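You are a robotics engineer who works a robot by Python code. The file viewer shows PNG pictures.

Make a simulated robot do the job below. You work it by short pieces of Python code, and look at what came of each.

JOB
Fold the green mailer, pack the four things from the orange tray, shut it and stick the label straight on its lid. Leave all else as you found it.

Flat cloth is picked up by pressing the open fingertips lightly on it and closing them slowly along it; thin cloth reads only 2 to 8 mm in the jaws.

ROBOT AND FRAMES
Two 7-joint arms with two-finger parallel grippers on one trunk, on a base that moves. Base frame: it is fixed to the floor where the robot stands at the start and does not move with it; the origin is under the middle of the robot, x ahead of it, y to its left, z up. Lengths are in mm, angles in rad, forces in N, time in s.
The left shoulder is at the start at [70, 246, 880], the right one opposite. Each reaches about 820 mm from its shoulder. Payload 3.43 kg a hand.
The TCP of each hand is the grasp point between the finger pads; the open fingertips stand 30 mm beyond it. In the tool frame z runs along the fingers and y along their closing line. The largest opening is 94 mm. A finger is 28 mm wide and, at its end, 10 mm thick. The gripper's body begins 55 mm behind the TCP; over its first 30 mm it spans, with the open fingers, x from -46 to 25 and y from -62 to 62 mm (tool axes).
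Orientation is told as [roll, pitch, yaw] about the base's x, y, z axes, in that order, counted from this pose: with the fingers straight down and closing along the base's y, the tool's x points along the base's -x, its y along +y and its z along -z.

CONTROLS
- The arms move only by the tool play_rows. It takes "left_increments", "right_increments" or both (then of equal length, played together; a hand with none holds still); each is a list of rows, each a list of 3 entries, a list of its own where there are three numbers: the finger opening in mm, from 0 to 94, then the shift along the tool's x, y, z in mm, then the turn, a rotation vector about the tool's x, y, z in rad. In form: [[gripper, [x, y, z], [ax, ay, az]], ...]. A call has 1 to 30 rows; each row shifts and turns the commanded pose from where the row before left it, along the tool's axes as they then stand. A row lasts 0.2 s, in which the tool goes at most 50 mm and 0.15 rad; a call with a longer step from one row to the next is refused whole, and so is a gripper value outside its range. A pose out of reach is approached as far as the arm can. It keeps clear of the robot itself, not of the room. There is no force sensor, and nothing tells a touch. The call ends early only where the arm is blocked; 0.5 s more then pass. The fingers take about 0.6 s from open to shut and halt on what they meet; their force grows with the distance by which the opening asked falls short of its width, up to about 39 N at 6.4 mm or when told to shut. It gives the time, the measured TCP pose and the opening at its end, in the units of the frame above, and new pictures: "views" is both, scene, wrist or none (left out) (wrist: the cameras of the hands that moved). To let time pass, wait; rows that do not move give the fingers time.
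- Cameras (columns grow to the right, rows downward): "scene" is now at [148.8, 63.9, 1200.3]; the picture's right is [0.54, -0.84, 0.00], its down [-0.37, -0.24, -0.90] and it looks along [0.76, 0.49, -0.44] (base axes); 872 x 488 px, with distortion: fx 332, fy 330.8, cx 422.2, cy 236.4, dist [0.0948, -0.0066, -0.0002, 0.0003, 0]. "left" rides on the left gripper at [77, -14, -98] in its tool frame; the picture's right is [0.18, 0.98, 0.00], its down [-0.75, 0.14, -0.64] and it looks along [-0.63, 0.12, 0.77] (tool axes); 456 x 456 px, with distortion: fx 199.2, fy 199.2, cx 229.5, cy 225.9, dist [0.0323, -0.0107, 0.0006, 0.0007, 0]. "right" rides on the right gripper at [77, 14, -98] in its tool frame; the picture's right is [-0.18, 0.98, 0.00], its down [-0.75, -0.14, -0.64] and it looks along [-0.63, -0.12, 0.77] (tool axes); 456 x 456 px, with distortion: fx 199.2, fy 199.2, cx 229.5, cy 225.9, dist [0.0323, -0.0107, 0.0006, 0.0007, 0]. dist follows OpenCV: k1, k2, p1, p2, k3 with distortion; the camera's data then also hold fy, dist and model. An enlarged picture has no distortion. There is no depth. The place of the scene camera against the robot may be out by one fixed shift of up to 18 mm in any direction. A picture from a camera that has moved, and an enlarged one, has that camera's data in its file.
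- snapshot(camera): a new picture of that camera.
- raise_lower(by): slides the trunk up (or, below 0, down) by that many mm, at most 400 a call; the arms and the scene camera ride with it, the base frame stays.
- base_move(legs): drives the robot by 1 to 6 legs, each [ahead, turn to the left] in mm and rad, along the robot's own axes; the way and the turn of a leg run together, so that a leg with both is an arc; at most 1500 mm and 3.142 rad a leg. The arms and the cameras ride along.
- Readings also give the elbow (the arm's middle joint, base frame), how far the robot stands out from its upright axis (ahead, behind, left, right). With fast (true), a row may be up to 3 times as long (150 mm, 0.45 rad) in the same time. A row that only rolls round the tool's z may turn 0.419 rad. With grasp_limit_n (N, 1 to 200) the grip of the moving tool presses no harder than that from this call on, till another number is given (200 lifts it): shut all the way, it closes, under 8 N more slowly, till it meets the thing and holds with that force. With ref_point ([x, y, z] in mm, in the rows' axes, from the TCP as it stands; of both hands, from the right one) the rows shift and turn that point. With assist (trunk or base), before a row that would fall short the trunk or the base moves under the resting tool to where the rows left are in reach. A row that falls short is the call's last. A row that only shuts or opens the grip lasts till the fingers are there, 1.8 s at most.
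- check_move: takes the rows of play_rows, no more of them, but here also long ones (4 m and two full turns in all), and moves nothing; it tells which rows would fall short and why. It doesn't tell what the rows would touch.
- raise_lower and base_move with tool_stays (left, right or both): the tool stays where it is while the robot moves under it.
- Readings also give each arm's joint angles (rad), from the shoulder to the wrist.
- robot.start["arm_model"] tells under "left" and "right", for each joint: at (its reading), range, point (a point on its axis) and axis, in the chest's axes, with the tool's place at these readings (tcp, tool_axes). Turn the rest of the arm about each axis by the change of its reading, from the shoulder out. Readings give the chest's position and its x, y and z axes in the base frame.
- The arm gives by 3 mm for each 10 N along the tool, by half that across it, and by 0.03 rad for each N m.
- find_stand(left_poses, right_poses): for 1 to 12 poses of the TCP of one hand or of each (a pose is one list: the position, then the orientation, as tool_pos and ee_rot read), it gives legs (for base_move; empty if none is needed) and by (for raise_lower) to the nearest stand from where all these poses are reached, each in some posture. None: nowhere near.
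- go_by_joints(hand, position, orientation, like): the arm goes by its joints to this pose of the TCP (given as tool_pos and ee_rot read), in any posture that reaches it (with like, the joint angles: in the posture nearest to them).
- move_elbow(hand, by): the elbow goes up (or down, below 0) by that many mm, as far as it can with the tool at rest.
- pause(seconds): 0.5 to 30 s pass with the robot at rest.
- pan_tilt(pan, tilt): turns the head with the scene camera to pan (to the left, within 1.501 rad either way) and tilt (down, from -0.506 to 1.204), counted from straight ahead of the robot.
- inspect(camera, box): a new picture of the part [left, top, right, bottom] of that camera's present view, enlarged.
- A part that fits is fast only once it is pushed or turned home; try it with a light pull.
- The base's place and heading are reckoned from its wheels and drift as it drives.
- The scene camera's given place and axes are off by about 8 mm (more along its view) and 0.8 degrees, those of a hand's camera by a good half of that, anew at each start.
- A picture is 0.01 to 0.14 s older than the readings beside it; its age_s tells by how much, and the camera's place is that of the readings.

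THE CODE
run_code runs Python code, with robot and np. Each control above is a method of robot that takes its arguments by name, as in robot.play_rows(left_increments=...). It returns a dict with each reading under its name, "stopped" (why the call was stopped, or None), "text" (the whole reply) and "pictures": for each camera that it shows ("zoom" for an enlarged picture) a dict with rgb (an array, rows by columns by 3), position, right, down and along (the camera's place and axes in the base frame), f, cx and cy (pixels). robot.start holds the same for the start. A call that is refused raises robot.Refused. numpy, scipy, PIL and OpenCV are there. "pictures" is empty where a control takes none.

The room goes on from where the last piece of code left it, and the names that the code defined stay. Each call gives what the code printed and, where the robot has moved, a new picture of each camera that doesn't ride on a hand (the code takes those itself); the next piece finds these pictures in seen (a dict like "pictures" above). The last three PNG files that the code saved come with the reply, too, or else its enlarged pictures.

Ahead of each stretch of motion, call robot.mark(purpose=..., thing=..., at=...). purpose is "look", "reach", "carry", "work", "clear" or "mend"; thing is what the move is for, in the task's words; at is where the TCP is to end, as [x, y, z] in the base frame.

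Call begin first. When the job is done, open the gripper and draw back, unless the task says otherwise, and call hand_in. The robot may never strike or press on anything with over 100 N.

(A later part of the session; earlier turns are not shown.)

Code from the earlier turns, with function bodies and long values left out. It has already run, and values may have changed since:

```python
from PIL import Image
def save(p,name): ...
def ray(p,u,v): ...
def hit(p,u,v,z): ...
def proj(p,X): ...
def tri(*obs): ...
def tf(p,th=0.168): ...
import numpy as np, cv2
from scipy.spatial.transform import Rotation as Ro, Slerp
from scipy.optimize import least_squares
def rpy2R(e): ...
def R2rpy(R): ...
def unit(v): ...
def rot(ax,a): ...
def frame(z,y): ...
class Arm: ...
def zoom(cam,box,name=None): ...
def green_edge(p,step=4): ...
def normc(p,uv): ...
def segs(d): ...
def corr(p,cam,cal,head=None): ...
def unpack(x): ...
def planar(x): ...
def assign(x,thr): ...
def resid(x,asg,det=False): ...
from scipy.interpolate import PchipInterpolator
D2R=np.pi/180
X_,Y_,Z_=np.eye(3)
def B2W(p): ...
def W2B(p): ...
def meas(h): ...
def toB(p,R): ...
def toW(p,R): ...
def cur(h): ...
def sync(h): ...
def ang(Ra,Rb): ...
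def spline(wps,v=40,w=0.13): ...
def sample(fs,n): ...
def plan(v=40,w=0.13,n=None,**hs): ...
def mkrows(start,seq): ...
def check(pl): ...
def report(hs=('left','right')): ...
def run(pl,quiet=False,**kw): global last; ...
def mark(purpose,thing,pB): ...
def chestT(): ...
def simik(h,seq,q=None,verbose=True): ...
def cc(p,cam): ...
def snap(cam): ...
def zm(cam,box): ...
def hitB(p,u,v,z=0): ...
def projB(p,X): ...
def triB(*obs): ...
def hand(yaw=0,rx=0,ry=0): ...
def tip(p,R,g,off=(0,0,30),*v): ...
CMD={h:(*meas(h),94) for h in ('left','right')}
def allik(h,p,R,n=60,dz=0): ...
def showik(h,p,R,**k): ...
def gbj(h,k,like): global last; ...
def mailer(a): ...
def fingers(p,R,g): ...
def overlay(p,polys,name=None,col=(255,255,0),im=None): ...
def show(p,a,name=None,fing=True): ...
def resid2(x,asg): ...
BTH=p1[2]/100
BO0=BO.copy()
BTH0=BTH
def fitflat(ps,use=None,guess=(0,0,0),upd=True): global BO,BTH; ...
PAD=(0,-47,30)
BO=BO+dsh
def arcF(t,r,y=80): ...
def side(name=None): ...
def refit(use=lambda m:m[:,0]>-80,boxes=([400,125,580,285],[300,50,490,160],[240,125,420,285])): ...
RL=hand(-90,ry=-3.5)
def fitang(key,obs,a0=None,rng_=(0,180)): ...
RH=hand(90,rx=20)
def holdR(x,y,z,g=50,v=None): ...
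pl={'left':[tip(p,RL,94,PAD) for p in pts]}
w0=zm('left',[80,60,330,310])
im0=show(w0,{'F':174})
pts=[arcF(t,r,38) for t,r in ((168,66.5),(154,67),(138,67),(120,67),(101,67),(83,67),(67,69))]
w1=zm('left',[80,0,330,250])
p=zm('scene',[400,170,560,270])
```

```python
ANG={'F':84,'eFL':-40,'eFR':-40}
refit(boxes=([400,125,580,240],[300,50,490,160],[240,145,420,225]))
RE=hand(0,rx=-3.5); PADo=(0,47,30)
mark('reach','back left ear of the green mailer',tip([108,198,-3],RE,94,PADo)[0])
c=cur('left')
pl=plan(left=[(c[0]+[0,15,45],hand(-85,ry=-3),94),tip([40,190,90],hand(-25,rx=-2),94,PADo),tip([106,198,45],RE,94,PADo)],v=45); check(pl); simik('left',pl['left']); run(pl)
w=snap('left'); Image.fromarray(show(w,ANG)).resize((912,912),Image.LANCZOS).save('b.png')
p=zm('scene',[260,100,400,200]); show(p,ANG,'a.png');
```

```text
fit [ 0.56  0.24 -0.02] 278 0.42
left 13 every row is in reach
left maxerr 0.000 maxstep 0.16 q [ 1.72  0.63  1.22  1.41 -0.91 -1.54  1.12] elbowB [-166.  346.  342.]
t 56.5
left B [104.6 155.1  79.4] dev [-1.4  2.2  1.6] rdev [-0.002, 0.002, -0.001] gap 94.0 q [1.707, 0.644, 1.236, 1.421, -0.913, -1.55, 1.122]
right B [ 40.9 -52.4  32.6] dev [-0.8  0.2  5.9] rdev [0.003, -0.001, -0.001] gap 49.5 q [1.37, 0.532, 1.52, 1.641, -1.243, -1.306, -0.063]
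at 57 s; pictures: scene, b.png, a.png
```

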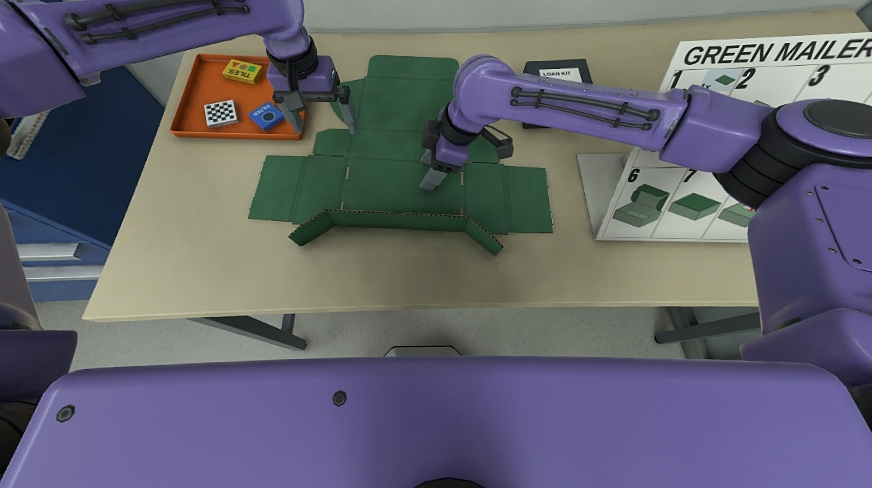

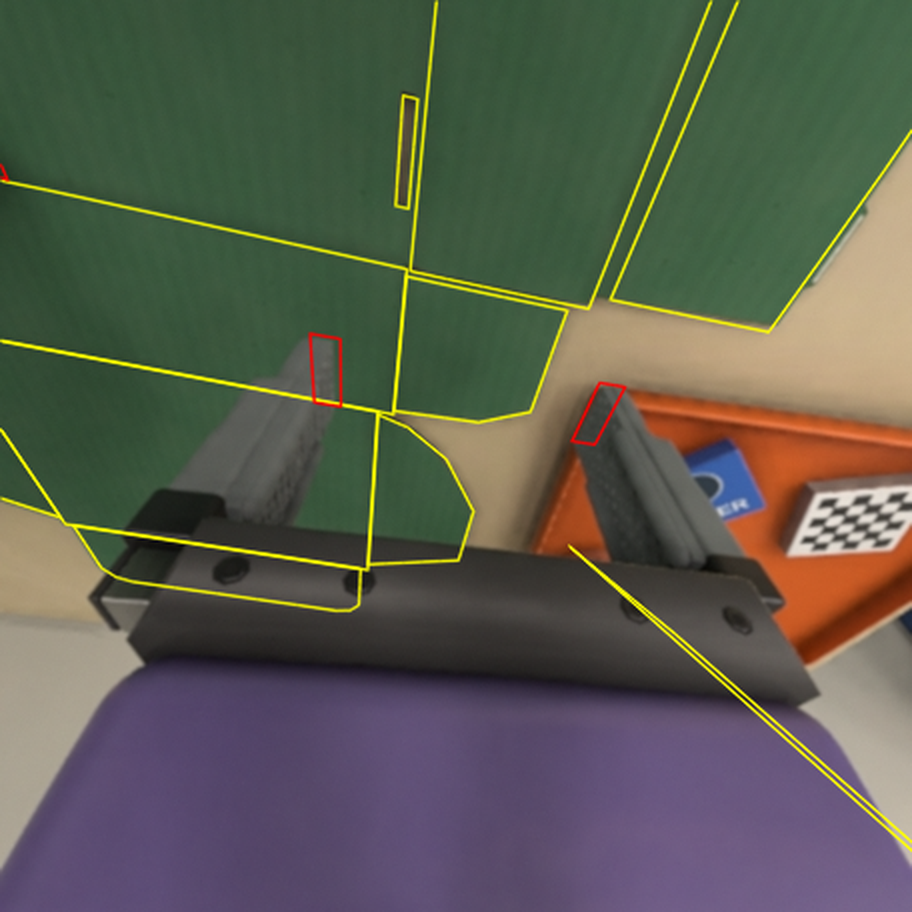

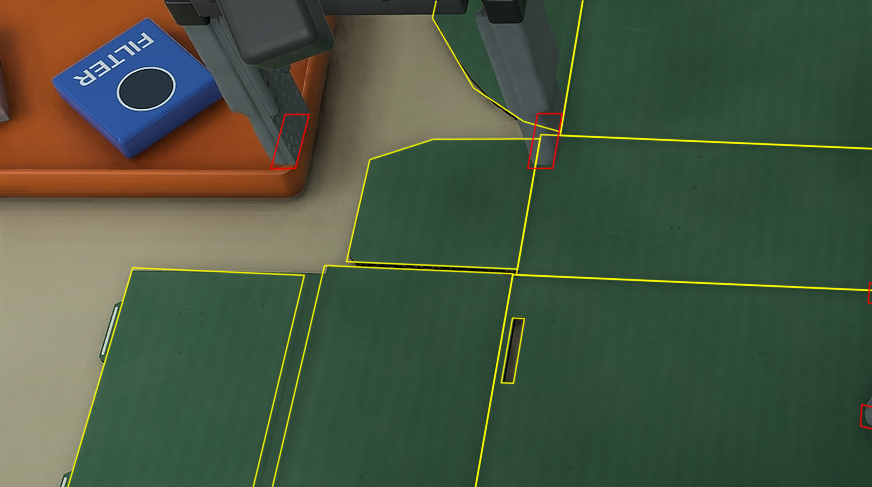

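```python
open('/workdir/lib4.py','w').write('''
def boxpts(x0,x1,y0,y1,z0,z1,d=5):
    g=[np.linspace(a,b,max(2,int(abs(b-a)/d)+1)) for a,b in ((x0,x1),(y0,y1),(z0,z1))]
    P=np.stack(np.meshgrid(*g,indexing='ij'),-1); m=np.ones(P.shape[:3],bool); m[1:-1,1:-1,1:-1]=False
    return P[m]
_sph=np.array([unit(v) for v in np.random.default_rng(1).normal(size=(500,3))])
_cyl=np.array([[42*np.cos(a),42*np.sin(a),z] for a in np.linspace(0,6.28,40) for z in (-105,-120,-135,-150)])
def handpts(h,g):
    s=-1 if h=='left' else 1; P={}
    for n,t in (('f+',1),('f-',-1)):
        P[n]=np.concatenate([boxpts(-14,14,t*g/2,t*(g/2+11),3,30,4),boxpts(-14,14,t*g/2,t*(g/2+19),-55,3,4)])
    P['body']=np.concatenate([boxpts(-25,25,-58,58,-105,-55),boxpts(-48,-25,-24,24,-128,-78),_cyl])
    P['cam']=np.concatenate([boxpts(62,106,s*14-22,s*14+22,-128,-82),boxpts(40,70,s*10-8,s*10+8,-135,-110)])
    P['wrist']=_sph*62+[0,0,-205]
    return P
def pdist(P,Q):
    n=unit(np.cross(Q[1]-Q[0],Q[-1]-Q[0])); hgt=(P-Q[0])@n; ins=np.ones(len(P),bool); dm=np.full(len(P),1e9); c=Q.mean(0)
    for a,b in zip(Q,np.roll(Q,-1,0)):
        t=b-a; m=np.cross(n,t); m*=np.sign((c-a)@m); ins&=(P-a)@m>=0
        s=np.clip((P-a)@t/(t@t),0,1); dm=np.minimum(dm,np.linalg.norm(P-a-s[:,None]*t,axis=1))
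    return np.where(ins,np.abs(hgt),dm).min()
def env():
    f=lambda p:W2B(BO0+rot(Z_,BTH0)@np.array(p,float))
    return {'board':np.array([f(p) for p in ((-95,-296,0),(51,-296,266),(51,-730,266),(-95,-730,0))]),
            'tray':np.array([f(p) for p in ((146,256,20),(146,520,20),(370,520,20),(370,256,20))]),
            'disp':np.array([f(p) for p in ((130,-203,75),(130,-326,75),(290,-326,75),(290,-203,75))])}
def clear(h,k,a,thr=12,skip=(),other=None):
    p,R,g=k[:3]; M={n:q for n,q in mailer(a).items() if n[0]!='s'}; M.update(env()); out=[]
    HP={n:p+q@R.T for n,q in handpts(h,g).items()}
    for n,P in HP.items():
        if P[:,2].min()+3<thr: out.append('%s/table %.0f'%(n,P[:,2].min()+3))
        for m,Q in M.items():
            if (n[0]+'/'+m) in skip: continue
            d=pdist(P,Q)
            if d<thr: out.append('%s/%s %.0f'%(n,m,d))
    if other is not None:
        from scipy.spatial import cKDTree
        O=np.concatenate([other[0]+q@other[1].T for q in handpts('left' if h=='right' else 'right',other[2]).values()])
        d=cKDTree(O).query(np.concatenate(list(HP.values())))[0].min()
        if d<3*thr: out.append('otherhand %.0f'%d)
    return out
''')
exec(open('/workdir/lib4.py').read())
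def earpose(tw,te,beta,l=46,hh=42,g=0):
    tw,te,b=tw*D2R,te*D2R,beta*D2R
    w=np.array([np.cos(tw),0,np.sin(tw)]); n=np.array([-np.sin(tw),0,np.cos(tw)])
    r=np.cos(te)*Y_+np.sin(te)*n; ne=np.cos(te)*n-np.sin(te)*Y_
    u=np.cos(b)*r+np.sin(b)*w
    return (np.array([79,119.5,-1.5])+hh*w+l*r,frame(-u,-ne),g)
path=[(0,45,0),(15,42,12),(30,36,25),(45,27,38),(55,20,45),(70,8,45),(90,-6,45),(105,-18,45),(120,-30,45),(135,-40,45),(150,-47,45),(158,-50,45)]
q=None; seq=[earpose(*k,g=4) for k in path]
Q=simik('left',[tip([100,170,50],hand(0,rx=-20),94,PADo)]+seq)
for k,s,q in zip(path,seq,Q[1:]):
    print(k,q.round(2),clear('left',s,dict(ANG,B=k[0],eBL=k[1]),skip=('f/eBL',)))
print(robot.check_move(left_increments=mkrows(CMD['left'],[tip([100,170,50],hand(0,rx=-20),94,PADo)]+seq))['text'])
for tw in (50,55,60,65,70): print(tw,clear('right',cur('right'),dict(ANG,B=tw),skip=('f/base',)))
```

```text
left maxerr 0.001 maxstep 0.53 q [ 0.88  1.12  1.99  1.97 -1.63 -0.92 -1.77] elbowB [-297.  439.  231.]
(0, 45, 0) [ 1.31  0.74  1.55  1.14 -0.47 -1.34  0.43] ['f+/table 4', 'body/tray 9']
(15, 42, 12) [ 1.28  0.76  1.59  1.16 -0.45 -1.4   0.26] ['f+/table 11']
(30, 36, 25) [ 1.26  0.76  1.64  1.14 -0.41 -1.52  0.08] []
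(45, 27, 38) [ 1.26  0.72  1.67  1.09 -0.4  -1.66 -0.13] ['f+/oL 11']
(55, 20, 45) [ 1.25  0.72  1.69  1.1  -0.44 -1.71 -0.28] ['f+/table 10', 'f+/oL 9']
(70, 8, 45) [ 1.18  0.77  1.78  1.17 -0.5  -1.63 -0.63] ['f+/table 9', 'f+/oL 10', 'f-/oL 11']
(90, -6, 45) [ 1.1   0.83  1.88  1.28 -0.61 -1.54 -1.03] ['f+/oL 11', 'f-/oL 9', 'cam/tray 5']
(105, -18, 45) [ 1.07  0.86  1.93  1.37 -0.72 -1.49 -1.31] ['f-/table 12', 'f-/oL 9']
(120, -30, 45) [ 1.04  0.9   1.96  1.5  -0.89 -1.41 -1.53] ['f-/oL 11']
(135, -40, 45) [ 1.    0.98  1.98  1.68 -1.12 -1.26 -1.69] []
(150, -47, 45) [ 0.93  1.07  1.99  1.87 -1.42 -1.05 -1.77] []
(158, -50, 45) [ 0.88  1.12  1.99  1.97 -1.63 -0.92 -1.77] []
every row is in reach
50 ['f+/table -3', 'f-/table -3', 'f-/B 0']
55 ['f+/table -3', 'f-/table -3', 'f-/B 0']
60 ['f+/table -3', 'f-/table -3', 'f-/B 0']
65 ['f+/table -3', 'f-/table -3', 'f-/B 0', 'body/B 10', 'body/lid 10']
70 ['f+/table -3', 'f-/table -3', 'f-/B 0', 'body/B 3', 'body/lid 4']
at 57 s; pictures: scene
```

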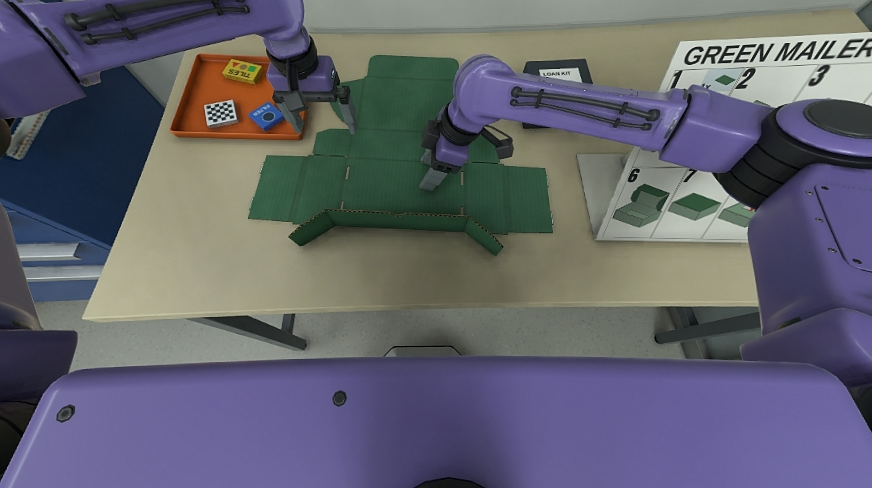

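```python
def arcE(t,r,x=101): return np.array([x,119.5+r*np.cos(t*D2R),-2.5+r*np.sin(t*D2R)])
RE=hand(0,rx=-3.2)
pl=plan(left=[tip([101,195.5,8],RE,94,PADo),tip([101,195.5,-4.6],RE,94,PADo,6),tip([101,187,-4.4],RE,94,PADo,4)],v=20); run(pl)
s0=zm('left',[250,150,350,250])
mark('work','back left ear of the green mailer',tip(arcE(35,67),RE,94,PADo)[0])
run({'left':[tip(arcE(t,r),RE,94,PADo) for t,r in ((2,67.3),(5,67),(10,66.7),(17,66.5),(25,66.5),(33,66.5))]})
s1=zm('left',[250,150,350,250]); Image.fromarray(np.hstack([s0['rgb'],s1['rgb']])).save('a.png')
p=zm('scene',[260,100,400,200]); show(p,dict(ANG,eBL=33),'b.png');
```

```text
t 58.3
left B [100.  148.   28.3] dev [-1.   6.3  0.1] rdev [0.014, -0.003, 0.0] gap 94.0 q [1.623, 0.602, 1.213, 1.396, -1.014, -1.456, 1.119]
right B [ 40.9 -52.3  32.6] dev [-0.8  0.3  5.9] rdev [0.001, -0.001, 0.001] gap 49.5 q [1.37, 0.532, 1.52, 1.641, -1.243, -1.307, -0.063]
t 59.9
left B [102.5 134.1  66.3] dev [ 1.5  4.1 -0. ] rdev [0.018, -0.006, -0.005] gap 94.0 q [1.707, 0.592, 1.204, 1.428, -0.946, -1.513, 1.164]
right B [ 41.4 -53.6  32.5] dev [-0.3 -0.9  5.8] rdev [0.002, -0.0, -0.001] gap 49.7 q [1.372, 0.532, 1.518, 1.641, -1.243, -1.309, -0.059]
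at 60 s; pictures: scene, a.png, b.png
```

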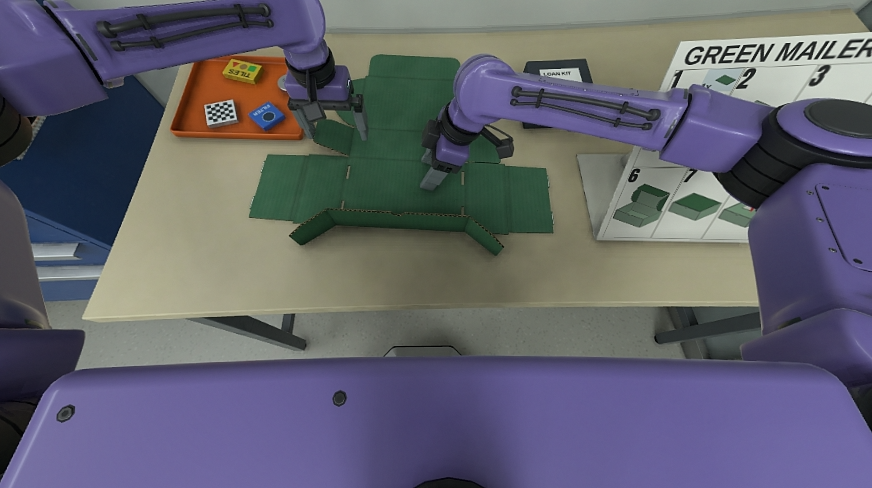

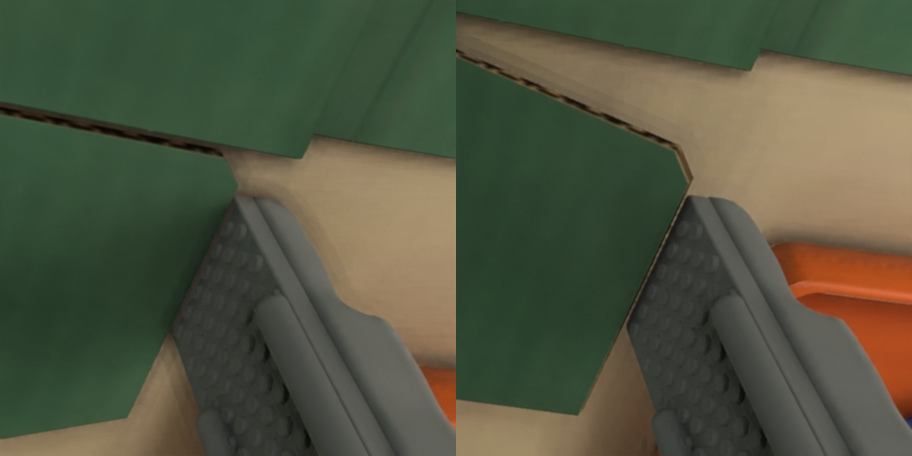

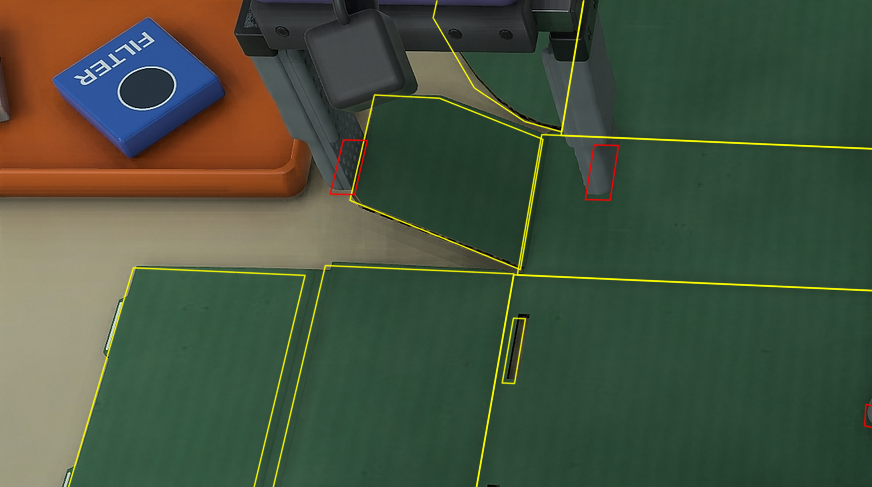

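```python
p=zm('scene',[300,125,330,145]); save(p,'a.png')
s1=zm('left',[285,180,320,215]); save(s1,'b.png')
w=snap('right'); Image.fromarray(w['rgb']).resize((912,912),Image.LANCZOS).save('c.png')
```

```text
at 60 s; pictures: a.png, b.png, c.png
```

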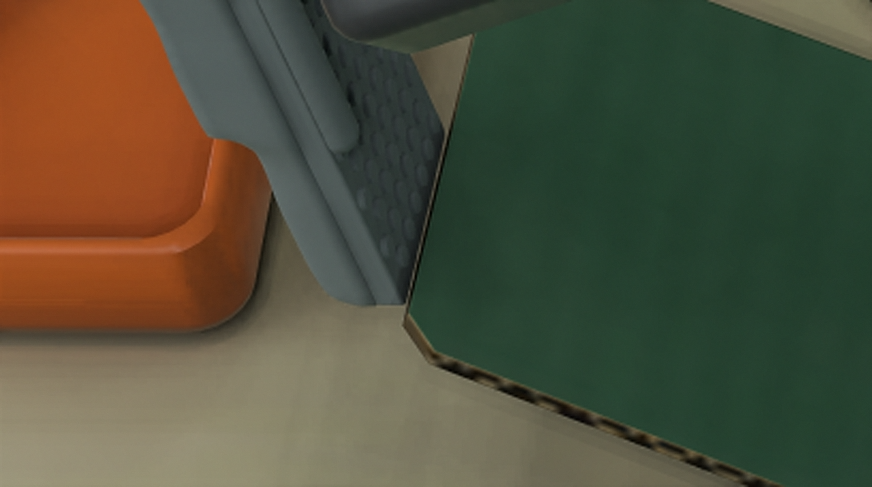

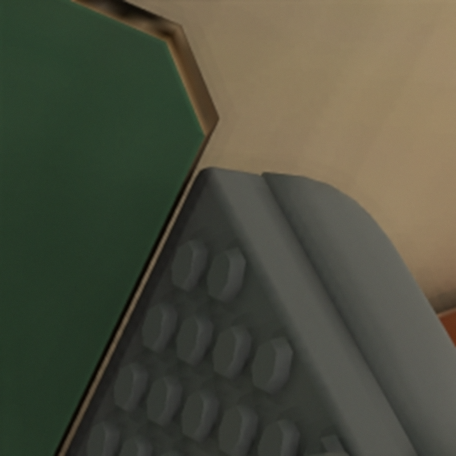

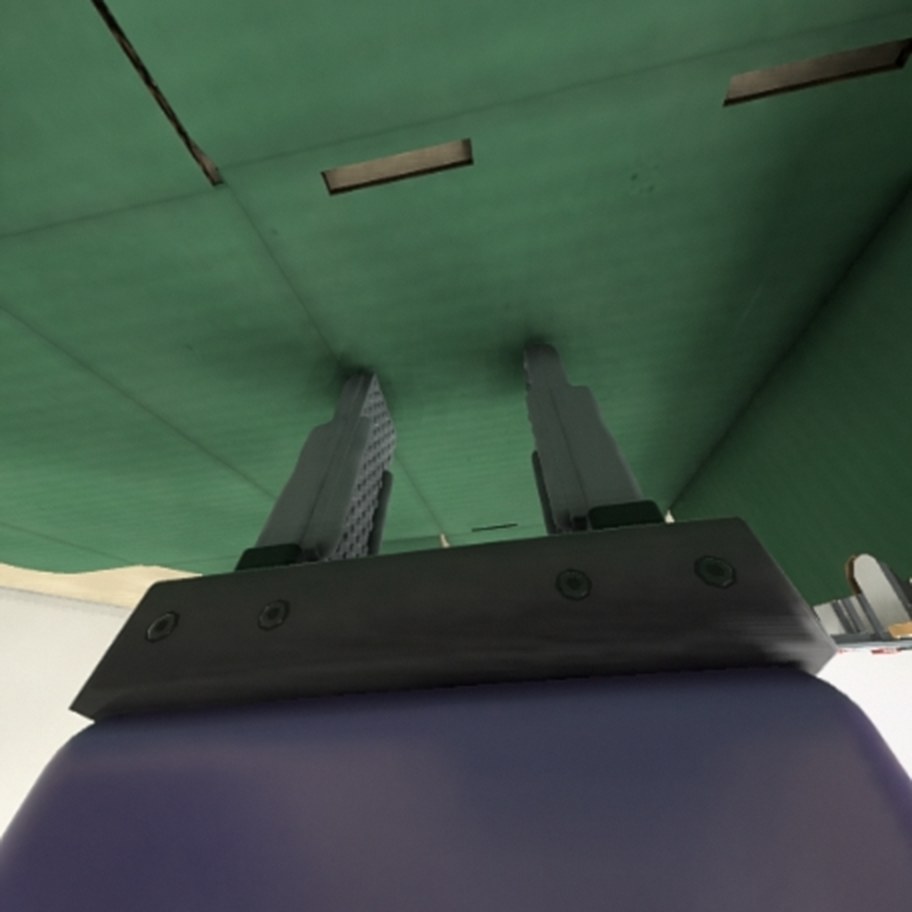

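```python
mark('work','back left ear of the green mailer',tip([101,194,10],RE,94,PADo)[0])
run({'left':[tip(arcE(t,r),RE,94,PADo) for t,r in ((42,67.5),(51,68),(58,68.5),(56,74),(45,78),(30,78),(17,77),(10,75))]})
s1=zm('left',[220,100,380,260]); 
p=zm('scene',[260,100,400,200]); show(p,dict(ANG,eBL=24),'b.png'); Image.fromarray(np.hstack([s1['rgb'],show(s1,dict(ANG,eBL=24))])).save('a.png')
```

```text
t 62.0
left B [102.6 148.8  43.2] dev [1.6 0.7 0.1] rdev [0.002, -0.004, -0.003] gap 94.0 q [1.674, 0.621, 1.192, 1.419, -0.969, -1.464, 1.108]
right B [ 41.4 -53.7  32.5] dev [-0.3 -1.   5.8] rdev [0.002, -0.0, -0.002] gap 49.7 q [1.377, 0.534, 1.522, 1.646, -1.236, -1.314, -0.056]
at 62 s; pictures: scene, b.png, a.png
```

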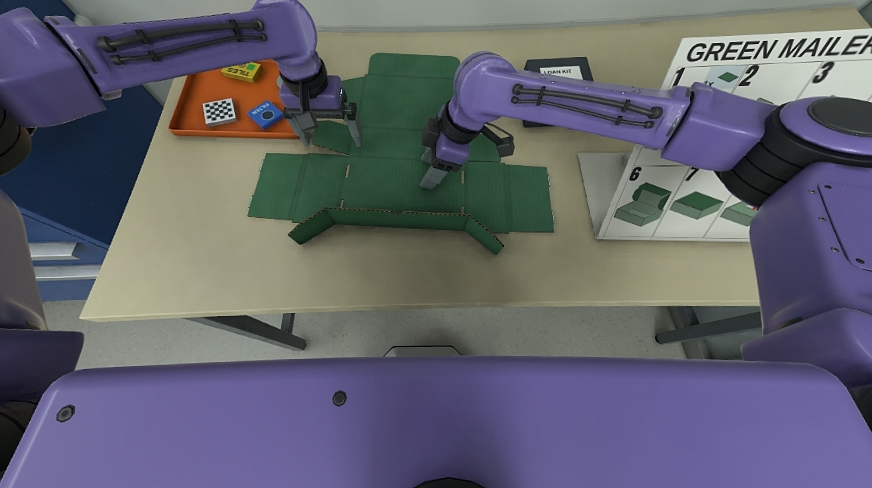

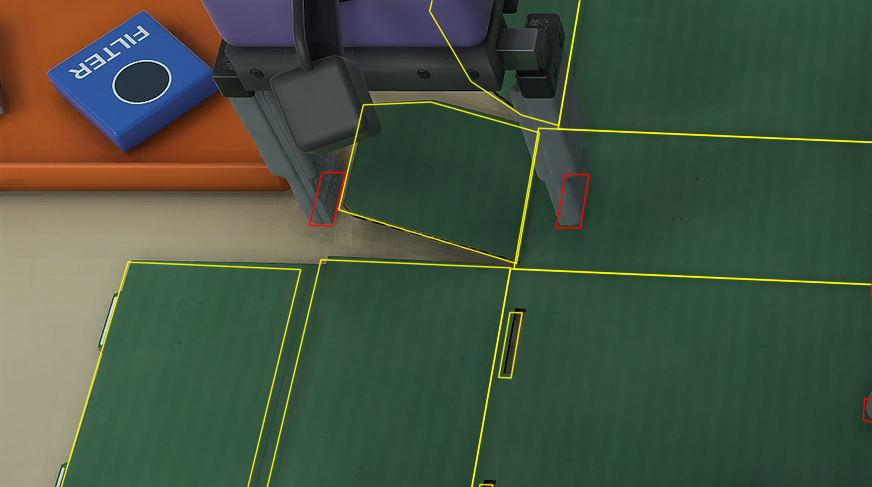

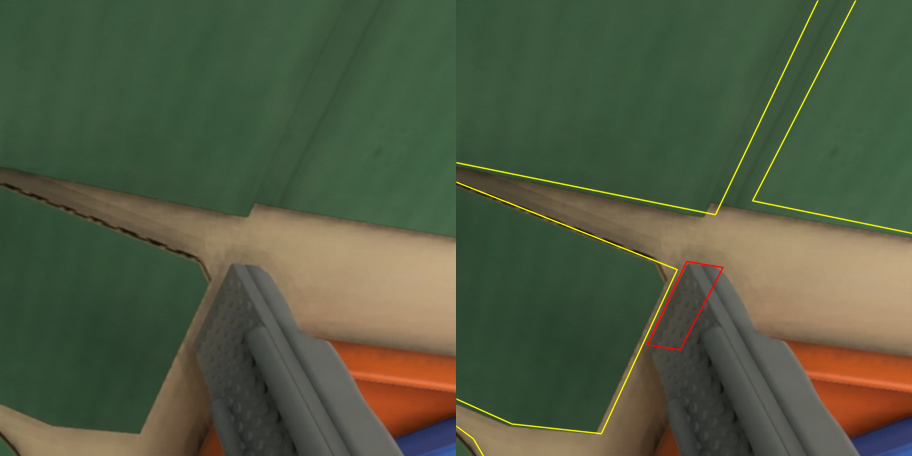

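```python
refit(use=lambda m:(m[:,0]>-80)&~((m[:,0]>80)&(m[:,0]<160)&(m[:,1]>0)),boxes=([400,125,580,240],[300,50,490,160],[240,145,420,225]))
def padk(p,al,g,v=None): return tip(p,hand(0,rx=-al),g,(0,g/2,30),*([v] if v else []))
wp=[padk([102,187,10],14,94),padk([104,178,11],28,90),padk([110,163,15],36,66),padk([117,148,17],38,34),earpose(0,52,0,l=50,g=6)]
pl=plan(left=wp,v=16,w=0.11,n=14); check(pl)
for k in pl['left'][::2]: print(clear('left',k,dict(ANG,eBL=52),skip=('f/eBL',)))
mark('reach','back left ear of the green mailer',wp[-1][0])
run(pl)
w=snap('left'); Image.fromarray(show(w,dict(ANG,eBL=50))).resize((912,912),Image.LANCZOS).save('a.png')
p=zm('scene',[260,100,400,200]); show(p,dict(ANG,eBL=50),'b.png');
```

```text
fit [ 1.09 -0.72 -0.62] 379 0.44
left 14 every row is in reach
['f+/oL 11', 'f+/tray 12']
['f+/table 11', 'f+/oL 11']
['f+/table 10', 'f+/oL 12']
['f+/table 10', 'f+/tray 12']
['f+/table 9']
[]
['f+/table 12']
t 65.4
left B [120.9 159.3  53.4] dev [-0.1  9.  15.5] rdev [-0.021, -0.019, -0.018] gap 6.0 q [1.386, 0.744, 1.518, 1.176, -0.548, -1.377, 0.525]
right B [ 39.8 -52.7  32.6] dev [-1.1 -1.1  5.9] rdev [-0.006, -0.004, 0.003] gap 50.2 q [1.37, 0.531, 1.518, 1.634, -1.241, -1.312, -0.068]
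at 65 s; pictures: scene, a.png, b.png
```

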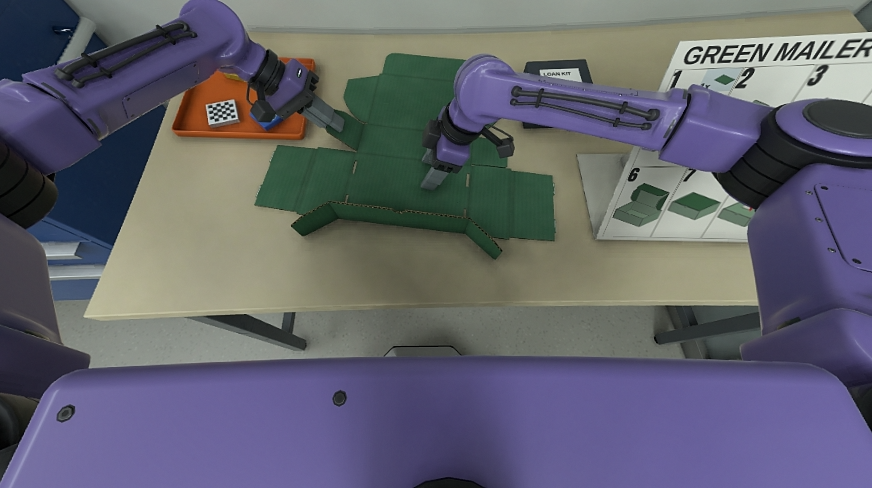

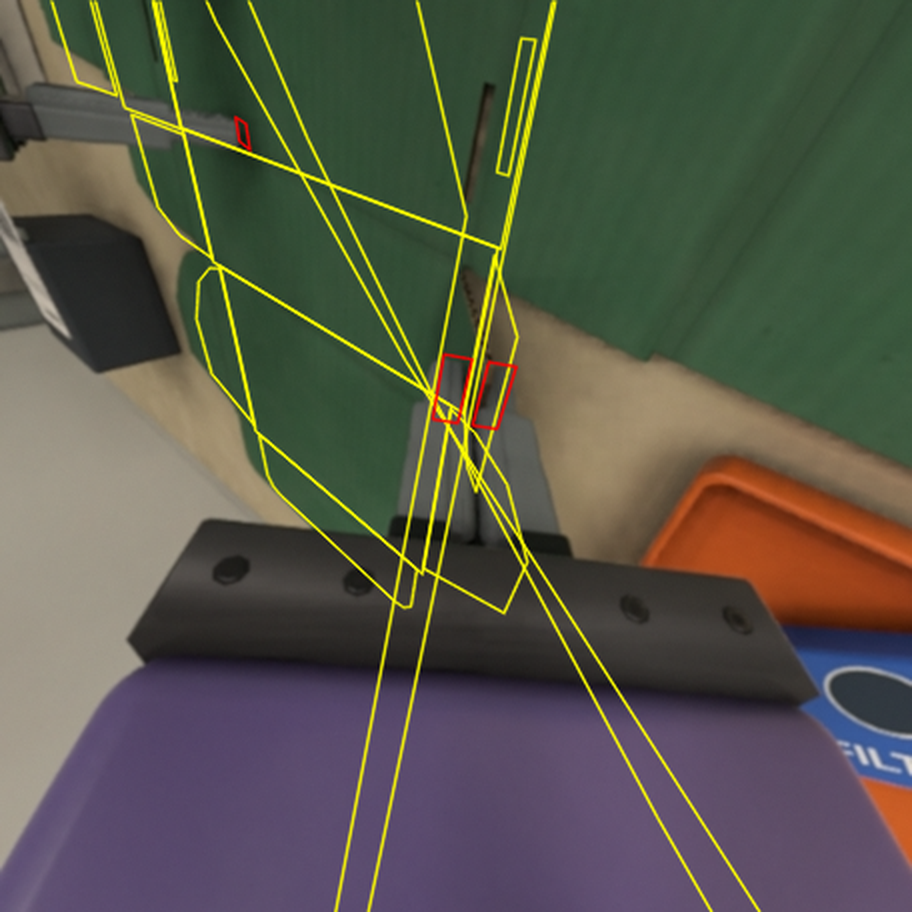

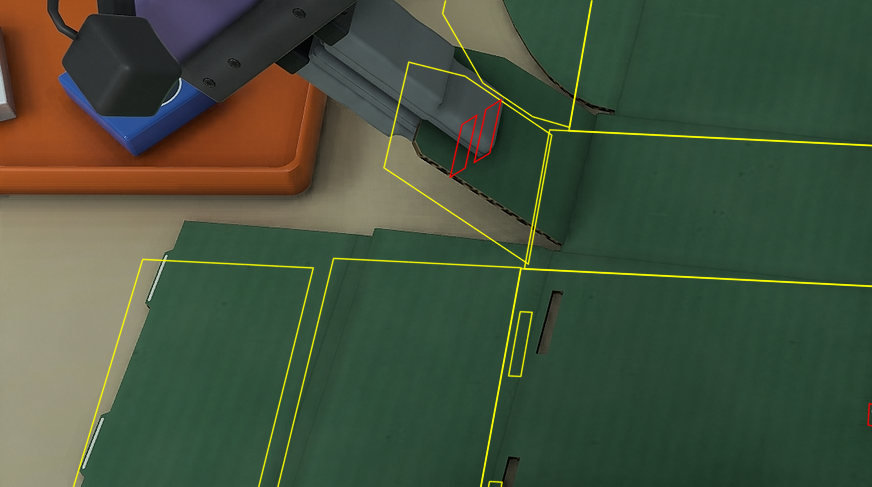

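```python
c=cur('left'); k=(c[0]-c[1][:,2]*22,c[1],7)
mark('mend','back left ear of the green mailer',k[0])
run(plan(left=[k],v=10))
use1=lambda m:(m[:,0]>-80)&~((m[:,0]>80)&(m[:,0]<160)&(m[:,1]>0))
ps=[zm('scene',b) for b in ([420,135,580,250],[320,45,500,150],[240,135,400,225])]
fitflat(ps,use=use1,guess=(2,-10,-7)); report()
p=zm('scene',[260,100,400,200]); show(p,dict(ANG,eBL=48),'b.png');
p=zm('scene',[240,40,580,270]); show(p,dict(ANG,eBL=48),'a.png');
w=zm('left',[190,150,290,250]); save(w,'c.png')
```

```text
t 66.6
left B [121.8 162.   54.2] dev [ 0.8 -1.8 -1.1] rdev [-0.011, -0.004, -0.007] gap 6.8 q [1.401, 0.763, 1.503, 1.199, -0.545, -1.377, 0.546]
right B [ 41.1 -50.9  33.2] dev [0.2 0.7 6.5] rdev [0.009, -0.002, 0.005] gap 49.9 q [1.37, 0.529, 1.522, 1.639, -1.243, -1.304, -0.07]
fit [ 3.78 -5.27 -6.71] 431 0.4
left B [106.6 174.8  54.2] dev [ 0.9 -1.7 -1.1] rdev [-0.011, -0.005, -0.007] gap 6.8 q [1.401, 0.763, 1.503, 1.199, -0.545, -1.377, 0.546]
right B [ 40.3 -43.1  33.2] dev [0.1 0.7 6.5] rdev [0.009, -0.001, 0.005] gap 49.9 q [1.37, 0.529, 1.522, 1.639, -1.243, -1.304, -0.07]
at 67 s; pictures: scene, b.png, a.png, c.png
```

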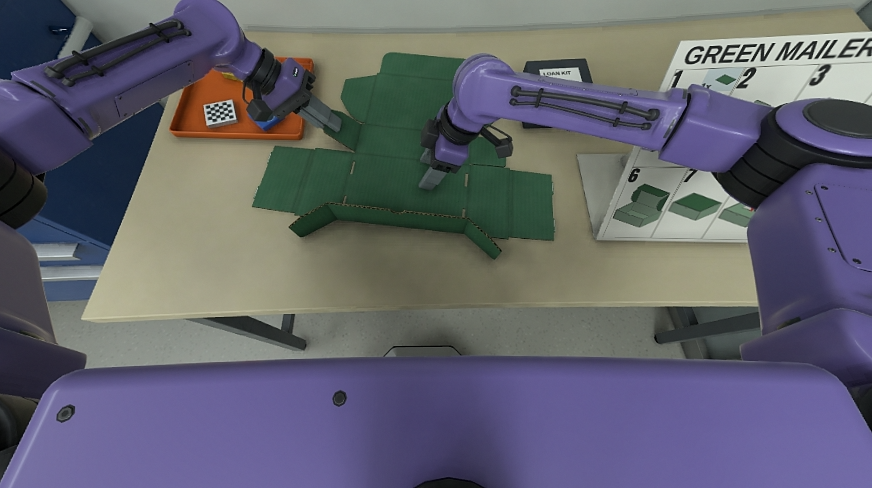

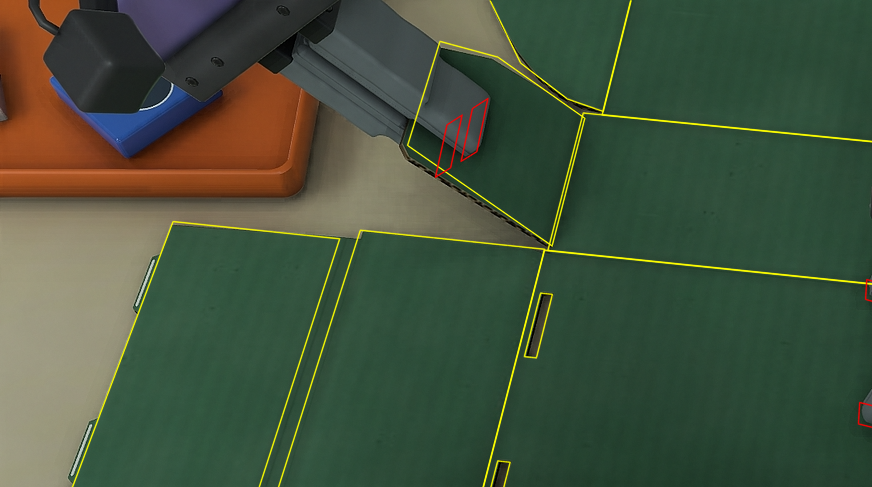

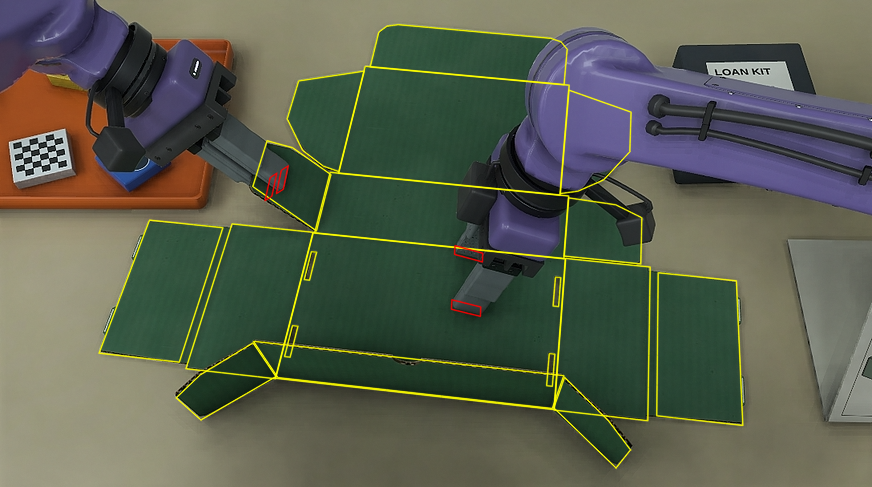

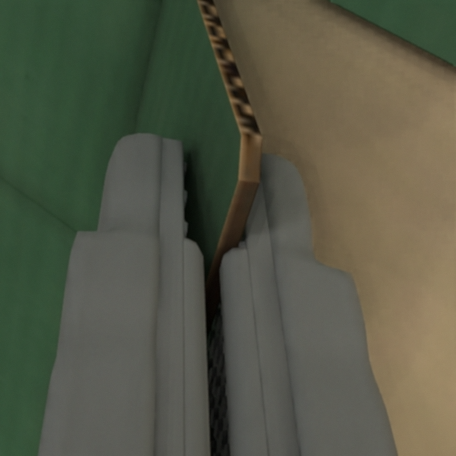

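```python
def earT(tw,te,beta,l=50,hh=42,g=5):
    p,R,g=earpose(tw,te,beta,l,hh,g); return (p-R[:,2]*30,R,g)
ph1=[(0,46,0,51,32),(10,46,8,50.5,36),(22,45,20,50,41),(34,42,32,49.5,45),(46,36,43,49.5,47)]
ph2=[(60,22,43,49.5,47),(75,8,43,49.5,47),(90,-6,43,49.5,47),(105,-18,43,49.5,47),(120,-30,43,49.5,47),(135,-40,43,49.5,47),(150,-47,43,49.5,47),(158,-50,43,49.5,47)]
seq=[earT(*k) for k in ph1+ph2]
Q=simik('left',seq)
for k,s,q in zip(ph1+ph2,seq,Q): print(k[:3],q.round(2),clear('left',s,dict(ANG,B=k[0],eBL=k[1]),thr=20,skip=('f/eBL',)))
print(robot.check_move(left_increments=mkrows(CMD['left'],seq))['text'])
```

```text
left maxerr 0.001 maxstep 0.38 q [ 0.88  1.13  2.09  1.94 -1.4  -1.05 -1.92] elbowB [-334.  422.  233.]
(0, 46, 0) [ 1.36  0.71  1.55  1.07 -0.41 -1.5   0.45] []
(10, 46, 8) [ 1.36  0.72  1.57  1.08 -0.42 -1.52  0.36] []
(22, 45, 20) [ 1.38  0.69  1.58  1.05 -0.42 -1.62  0.27] []
(34, 42, 32) [ 1.39  0.67  1.59  1.03 -0.42 -1.71  0.18] []
(46, 36, 43) [ 1.39  0.66  1.61  1.03 -0.43 -1.79  0.04] []
(60, 22, 43) [ 1.29  0.73  1.72  1.09 -0.45 -1.72 -0.34] []
(75, 8, 43) [ 1.21  0.76  1.82  1.1  -0.45 -1.72 -0.71] []
(90, -6, 43) [ 1.17  0.75  1.89  1.1  -0.48 -1.75 -1.05] []
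(105, -18, 43) [ 1.14  0.78  1.95  1.2  -0.59 -1.7  -1.33] []
(120, -30, 43) [ 1.1   0.84  2.    1.36 -0.75 -1.61 -1.56] []
(135, -40, 43) [ 1.04  0.94  2.04  1.59 -0.96 -1.45 -1.74] []
(150, -47, 43) [ 0.94  1.06  2.08  1.83 -1.23 -1.21 -1.88] []
(158, -50, 43) [ 0.88  1.13  2.09  1.94 -1.4  -1.05 -1.92] []
every row is in reach
at 67 s; pictures: scene
```

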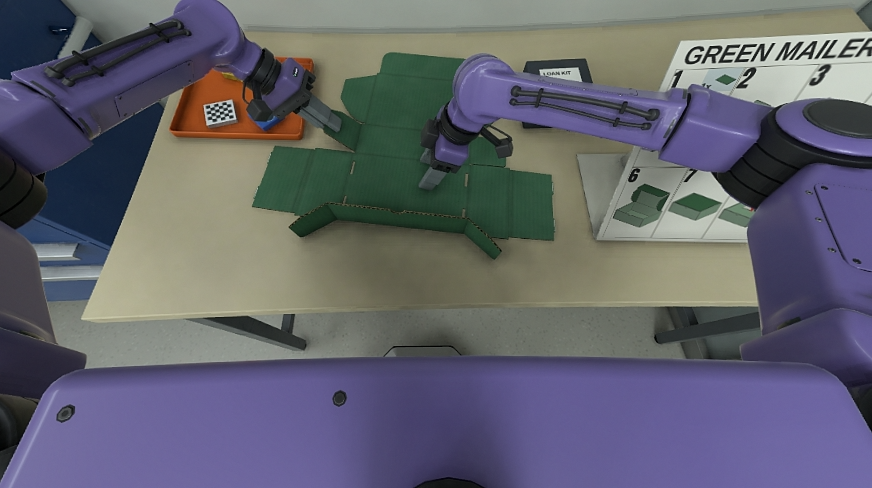

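```python
def interp_path(keys,fn,n,g):
    K=np.array(keys,float); T=np.r_[0,np.cumsum([max(np.linalg.norm(fn(*a)[0]-fn(*b)[0])/200,ang(fn(*a)[1],fn(*b)[1])) for a,b in zip(K,K[1:])])]
    f=PchipInterpolator(T,K); return [(*fn(*f(t))[:2],g) for t in np.linspace(0,T[-1],n+1)[1:]]
mark('work','back wall of the green mailer',earT(*ph1[-1])[0])
s=plan(left=[(*earT(*ph1[0])[:2],7)],w=0.1)['left']
s=[(k[0],k[1],7) for k in s]+interp_path(ph1,earT,10,3.9)
run({'left':s})
A=dict(ANG,B=44,eBL=36)
p=zm('scene',[240,40,580,270]); show(p,A,'a.png');
p=zm('scene',[290,70,410,160]); show(p,A,'b.png');
w=zm('left',[160,120,320,280]); Image.fromarray(np.hstack([w['rgb'],show(w,A)])).save('c.png')
```

```text
t 69.9
left B [ 98.8 177.4  74.9] dev [ 3.1  0.1 -1.3] rdev [-0.016, 0.007, 0.036] gap 6.7 q [1.393, 0.663, 1.595, 1.035, -0.421, -1.754, 0.044]
right B [ 41.4 -42.9  34. ] dev [1.2 0.9 7.3] rdev [0.006, -0.003, -0.009] gap 49.9 q [1.374, 0.531, 1.52, 1.641, -1.246, -1.3, -0.056]
at 70 s; pictures: scene, a.png, b.png, c.png
```

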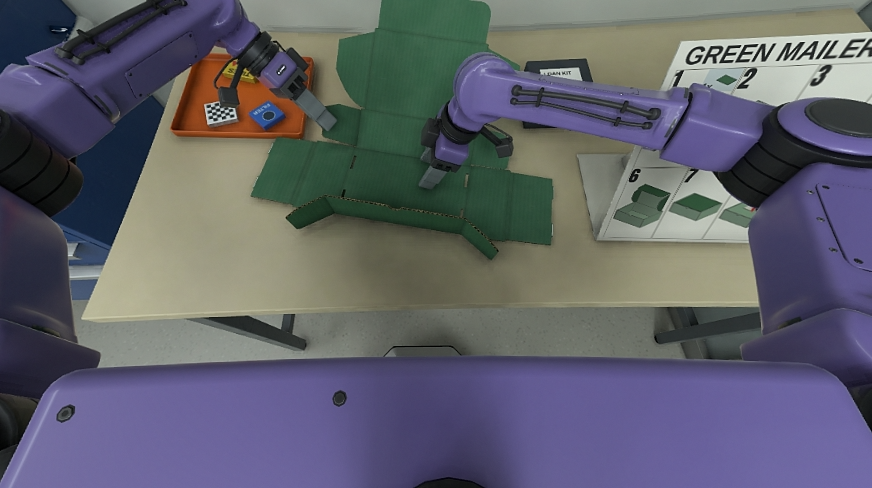

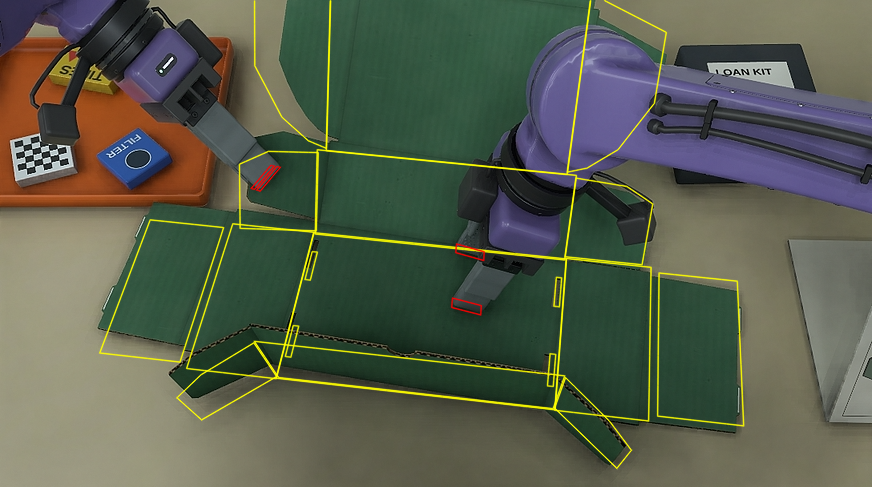

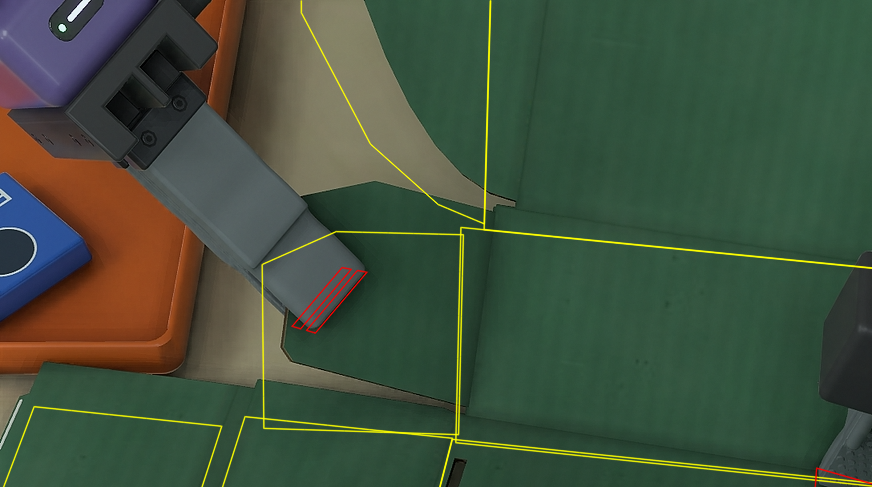

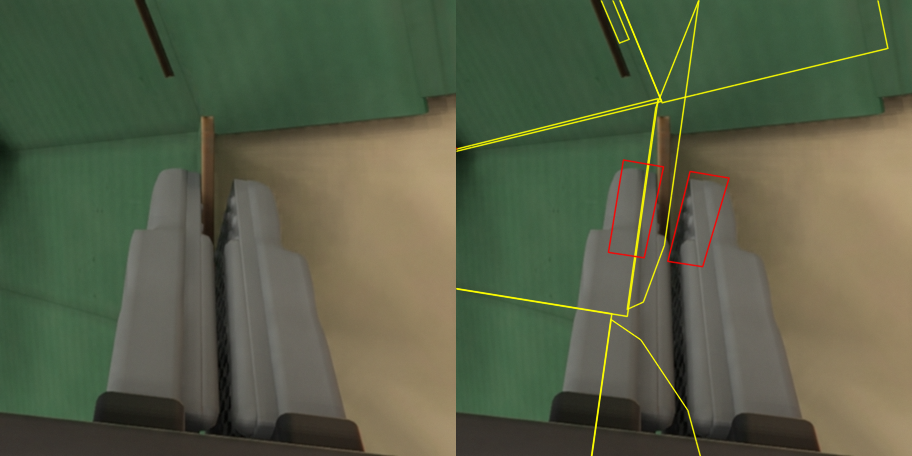

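```python
pa=zm('scene',[240,0,600,270]); save(pa,'a.png')
pb=zm('scene',[240,90,420,240]); save(pb,'b.png')
pc=zm('scene',[420,120,580,270]); save(pc,'c.png')
```

```text
at 70 s; pictures: a.png, b.png, c.png
```

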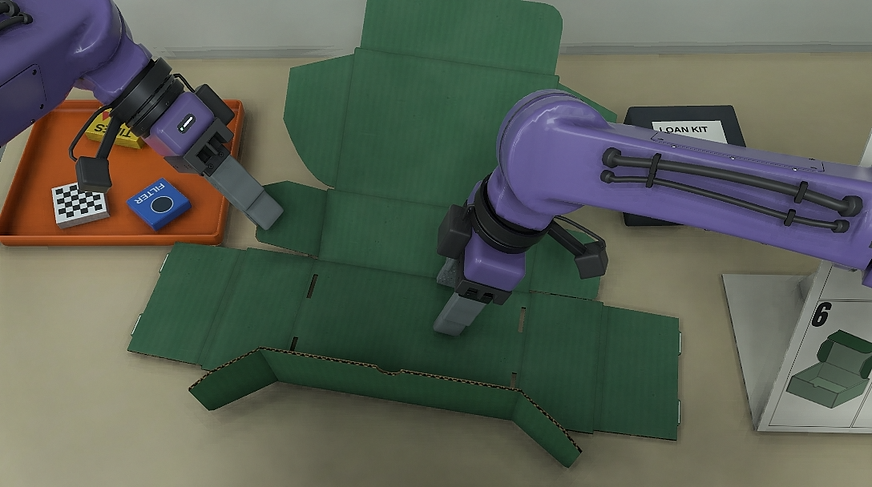

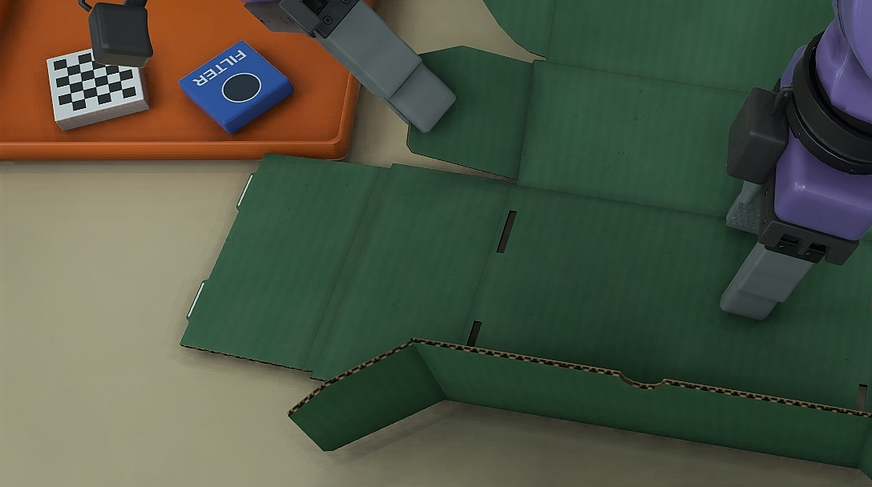

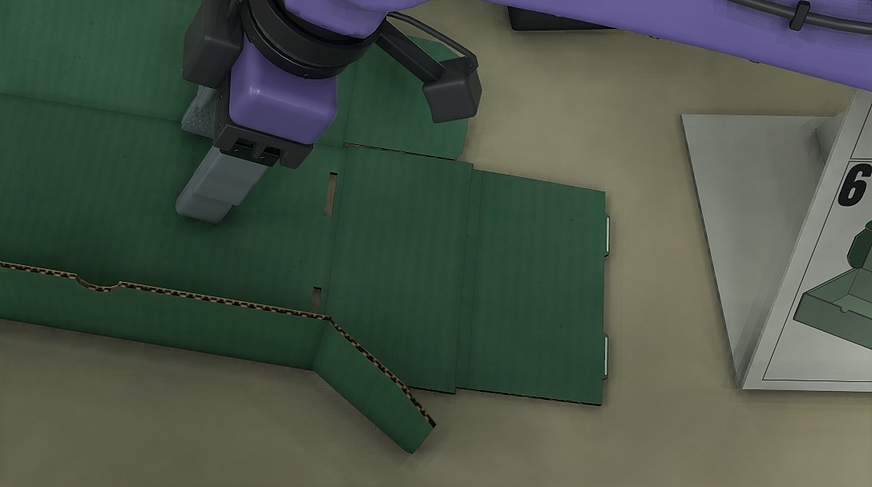

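```python
def fitpts(obs,free,a0,pose=(0,1,5),upd=False):
    def model(x):
        a=dict(a0); a.update(dict(zip(free,x[len(pose):]))); t=np.zeros(6); t[list(pose)]=x[:len(pose)]
        Rm=Ro.from_rotvec(t[3:]/100).as_matrix(); return {n:Q@Rm.T+t[:3] for n,Q in mailer(a).items()},a,t
    def res(x):
        M=model(x)[0]; return np.concatenate([(projB(p,M[n][i])[0]-uv)*np.linalg.norm(B2W(M[n][i])-p['position'])/p['f'] for p,n,i,uv in obs])
    so=least_squares(res,np.r_[np.zeros(len(pose)),[a0.get(k,0) for k in free]],loss='soft_l1')
    M,a,t=model(so.x); print('pose',t.round(1),{k:round(float(a[k]),1) for k in free},'res',np.linalg.norm(so.fun.reshape(-1,2),axis=1).round(1))
    if upd:
        global BO,BTH
        BO=B2W([t[0],t[1],0]); BTH+=t[5]/100
    return M,a,t
obs=[(pb,'iL',2,(265,154)),(pb,'iL',1,(180,344)),(pb,'oL',2,(392,164)),(pb,'base',2,(517,183)),(pb,'B',2,(533,61)),(pb,'eBL',2,(463,46)),(pb,'eBL',4,(409,152)),(pb,'F',2,(414,342)),(pb,'F',3,(445,400)),
(pc,'F',1,(329,316)),(pc,'F',0,(315,370)),(pc,'base',1,(343,146)),(pc,'oR',2,(473,163)),(pc,'iR',2,(605,191)),(pc,'iR',1,(601,404)),(pc,'oR',1,(456,393)),
(pa,'lid',2,(355,48)),(pa,'lid',1,(558,76)),(pa,'dL',4,(290,68)),(pa,'dL',3,(284,118))]
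M,a,t=fitpts(obs,['B','lid','eBL','F','oL','oR'],dict(ANG,B=25,eBL=40),pose=(0,1,2,3,4,5))
print(M['iL'],env()['tray'])
p,R=toB(*meas('left')); Q=M['eBL']; w_=unit(Q[1]-Q[0]); r_=unit(Q[4]-Q[0]); n_=np.cross(w_,r_)
print('tip in ear',[(p+R[:,2]*30-Q[0])@v for v in (r_,w_,n_)],'axes',(np.stack([r_,w_,n_])@R).round(2))
```

```text
pose [ 5.7  2.7 -0.3  2.2  0.4 -4.9] {'B': 31.0, 'lid': -1.2, 'eBL': 42.9, 'F': 84.5, 'oL': -0.5, 'oR': 1.9} res [2.6 2.4 0.6 2.6 0.7 1.1 0.3 1.8 1.8 1.9 1.1 2.2 0.4 2.1 1.2 0.3 0.9 1.4 0.6 3.7]
[[-58.13 214.05   3.7 ]
 [-54.61 286.36   4.62]
 [ 93.21 279.18   3.99]
 [ 89.69 206.87   3.08]] [[ 93.95 228.49  19.5 ]
 [ 55.32 489.65  19.5 ]
 [276.91 522.43  19.5 ]
 [315.53 261.27  19.5 ]]
tip in ear [np.float64(59.52954143583594), np.float64(24.333228353727023), np.float64(0.7464608579618184)] axes [[ 0.49 -0.08 -0.87]
 [-0.86  0.15 -0.49]
 [-0.17 -0.99 -0.01]]
at 70 s; pictures: none, as the robot has not moved
```

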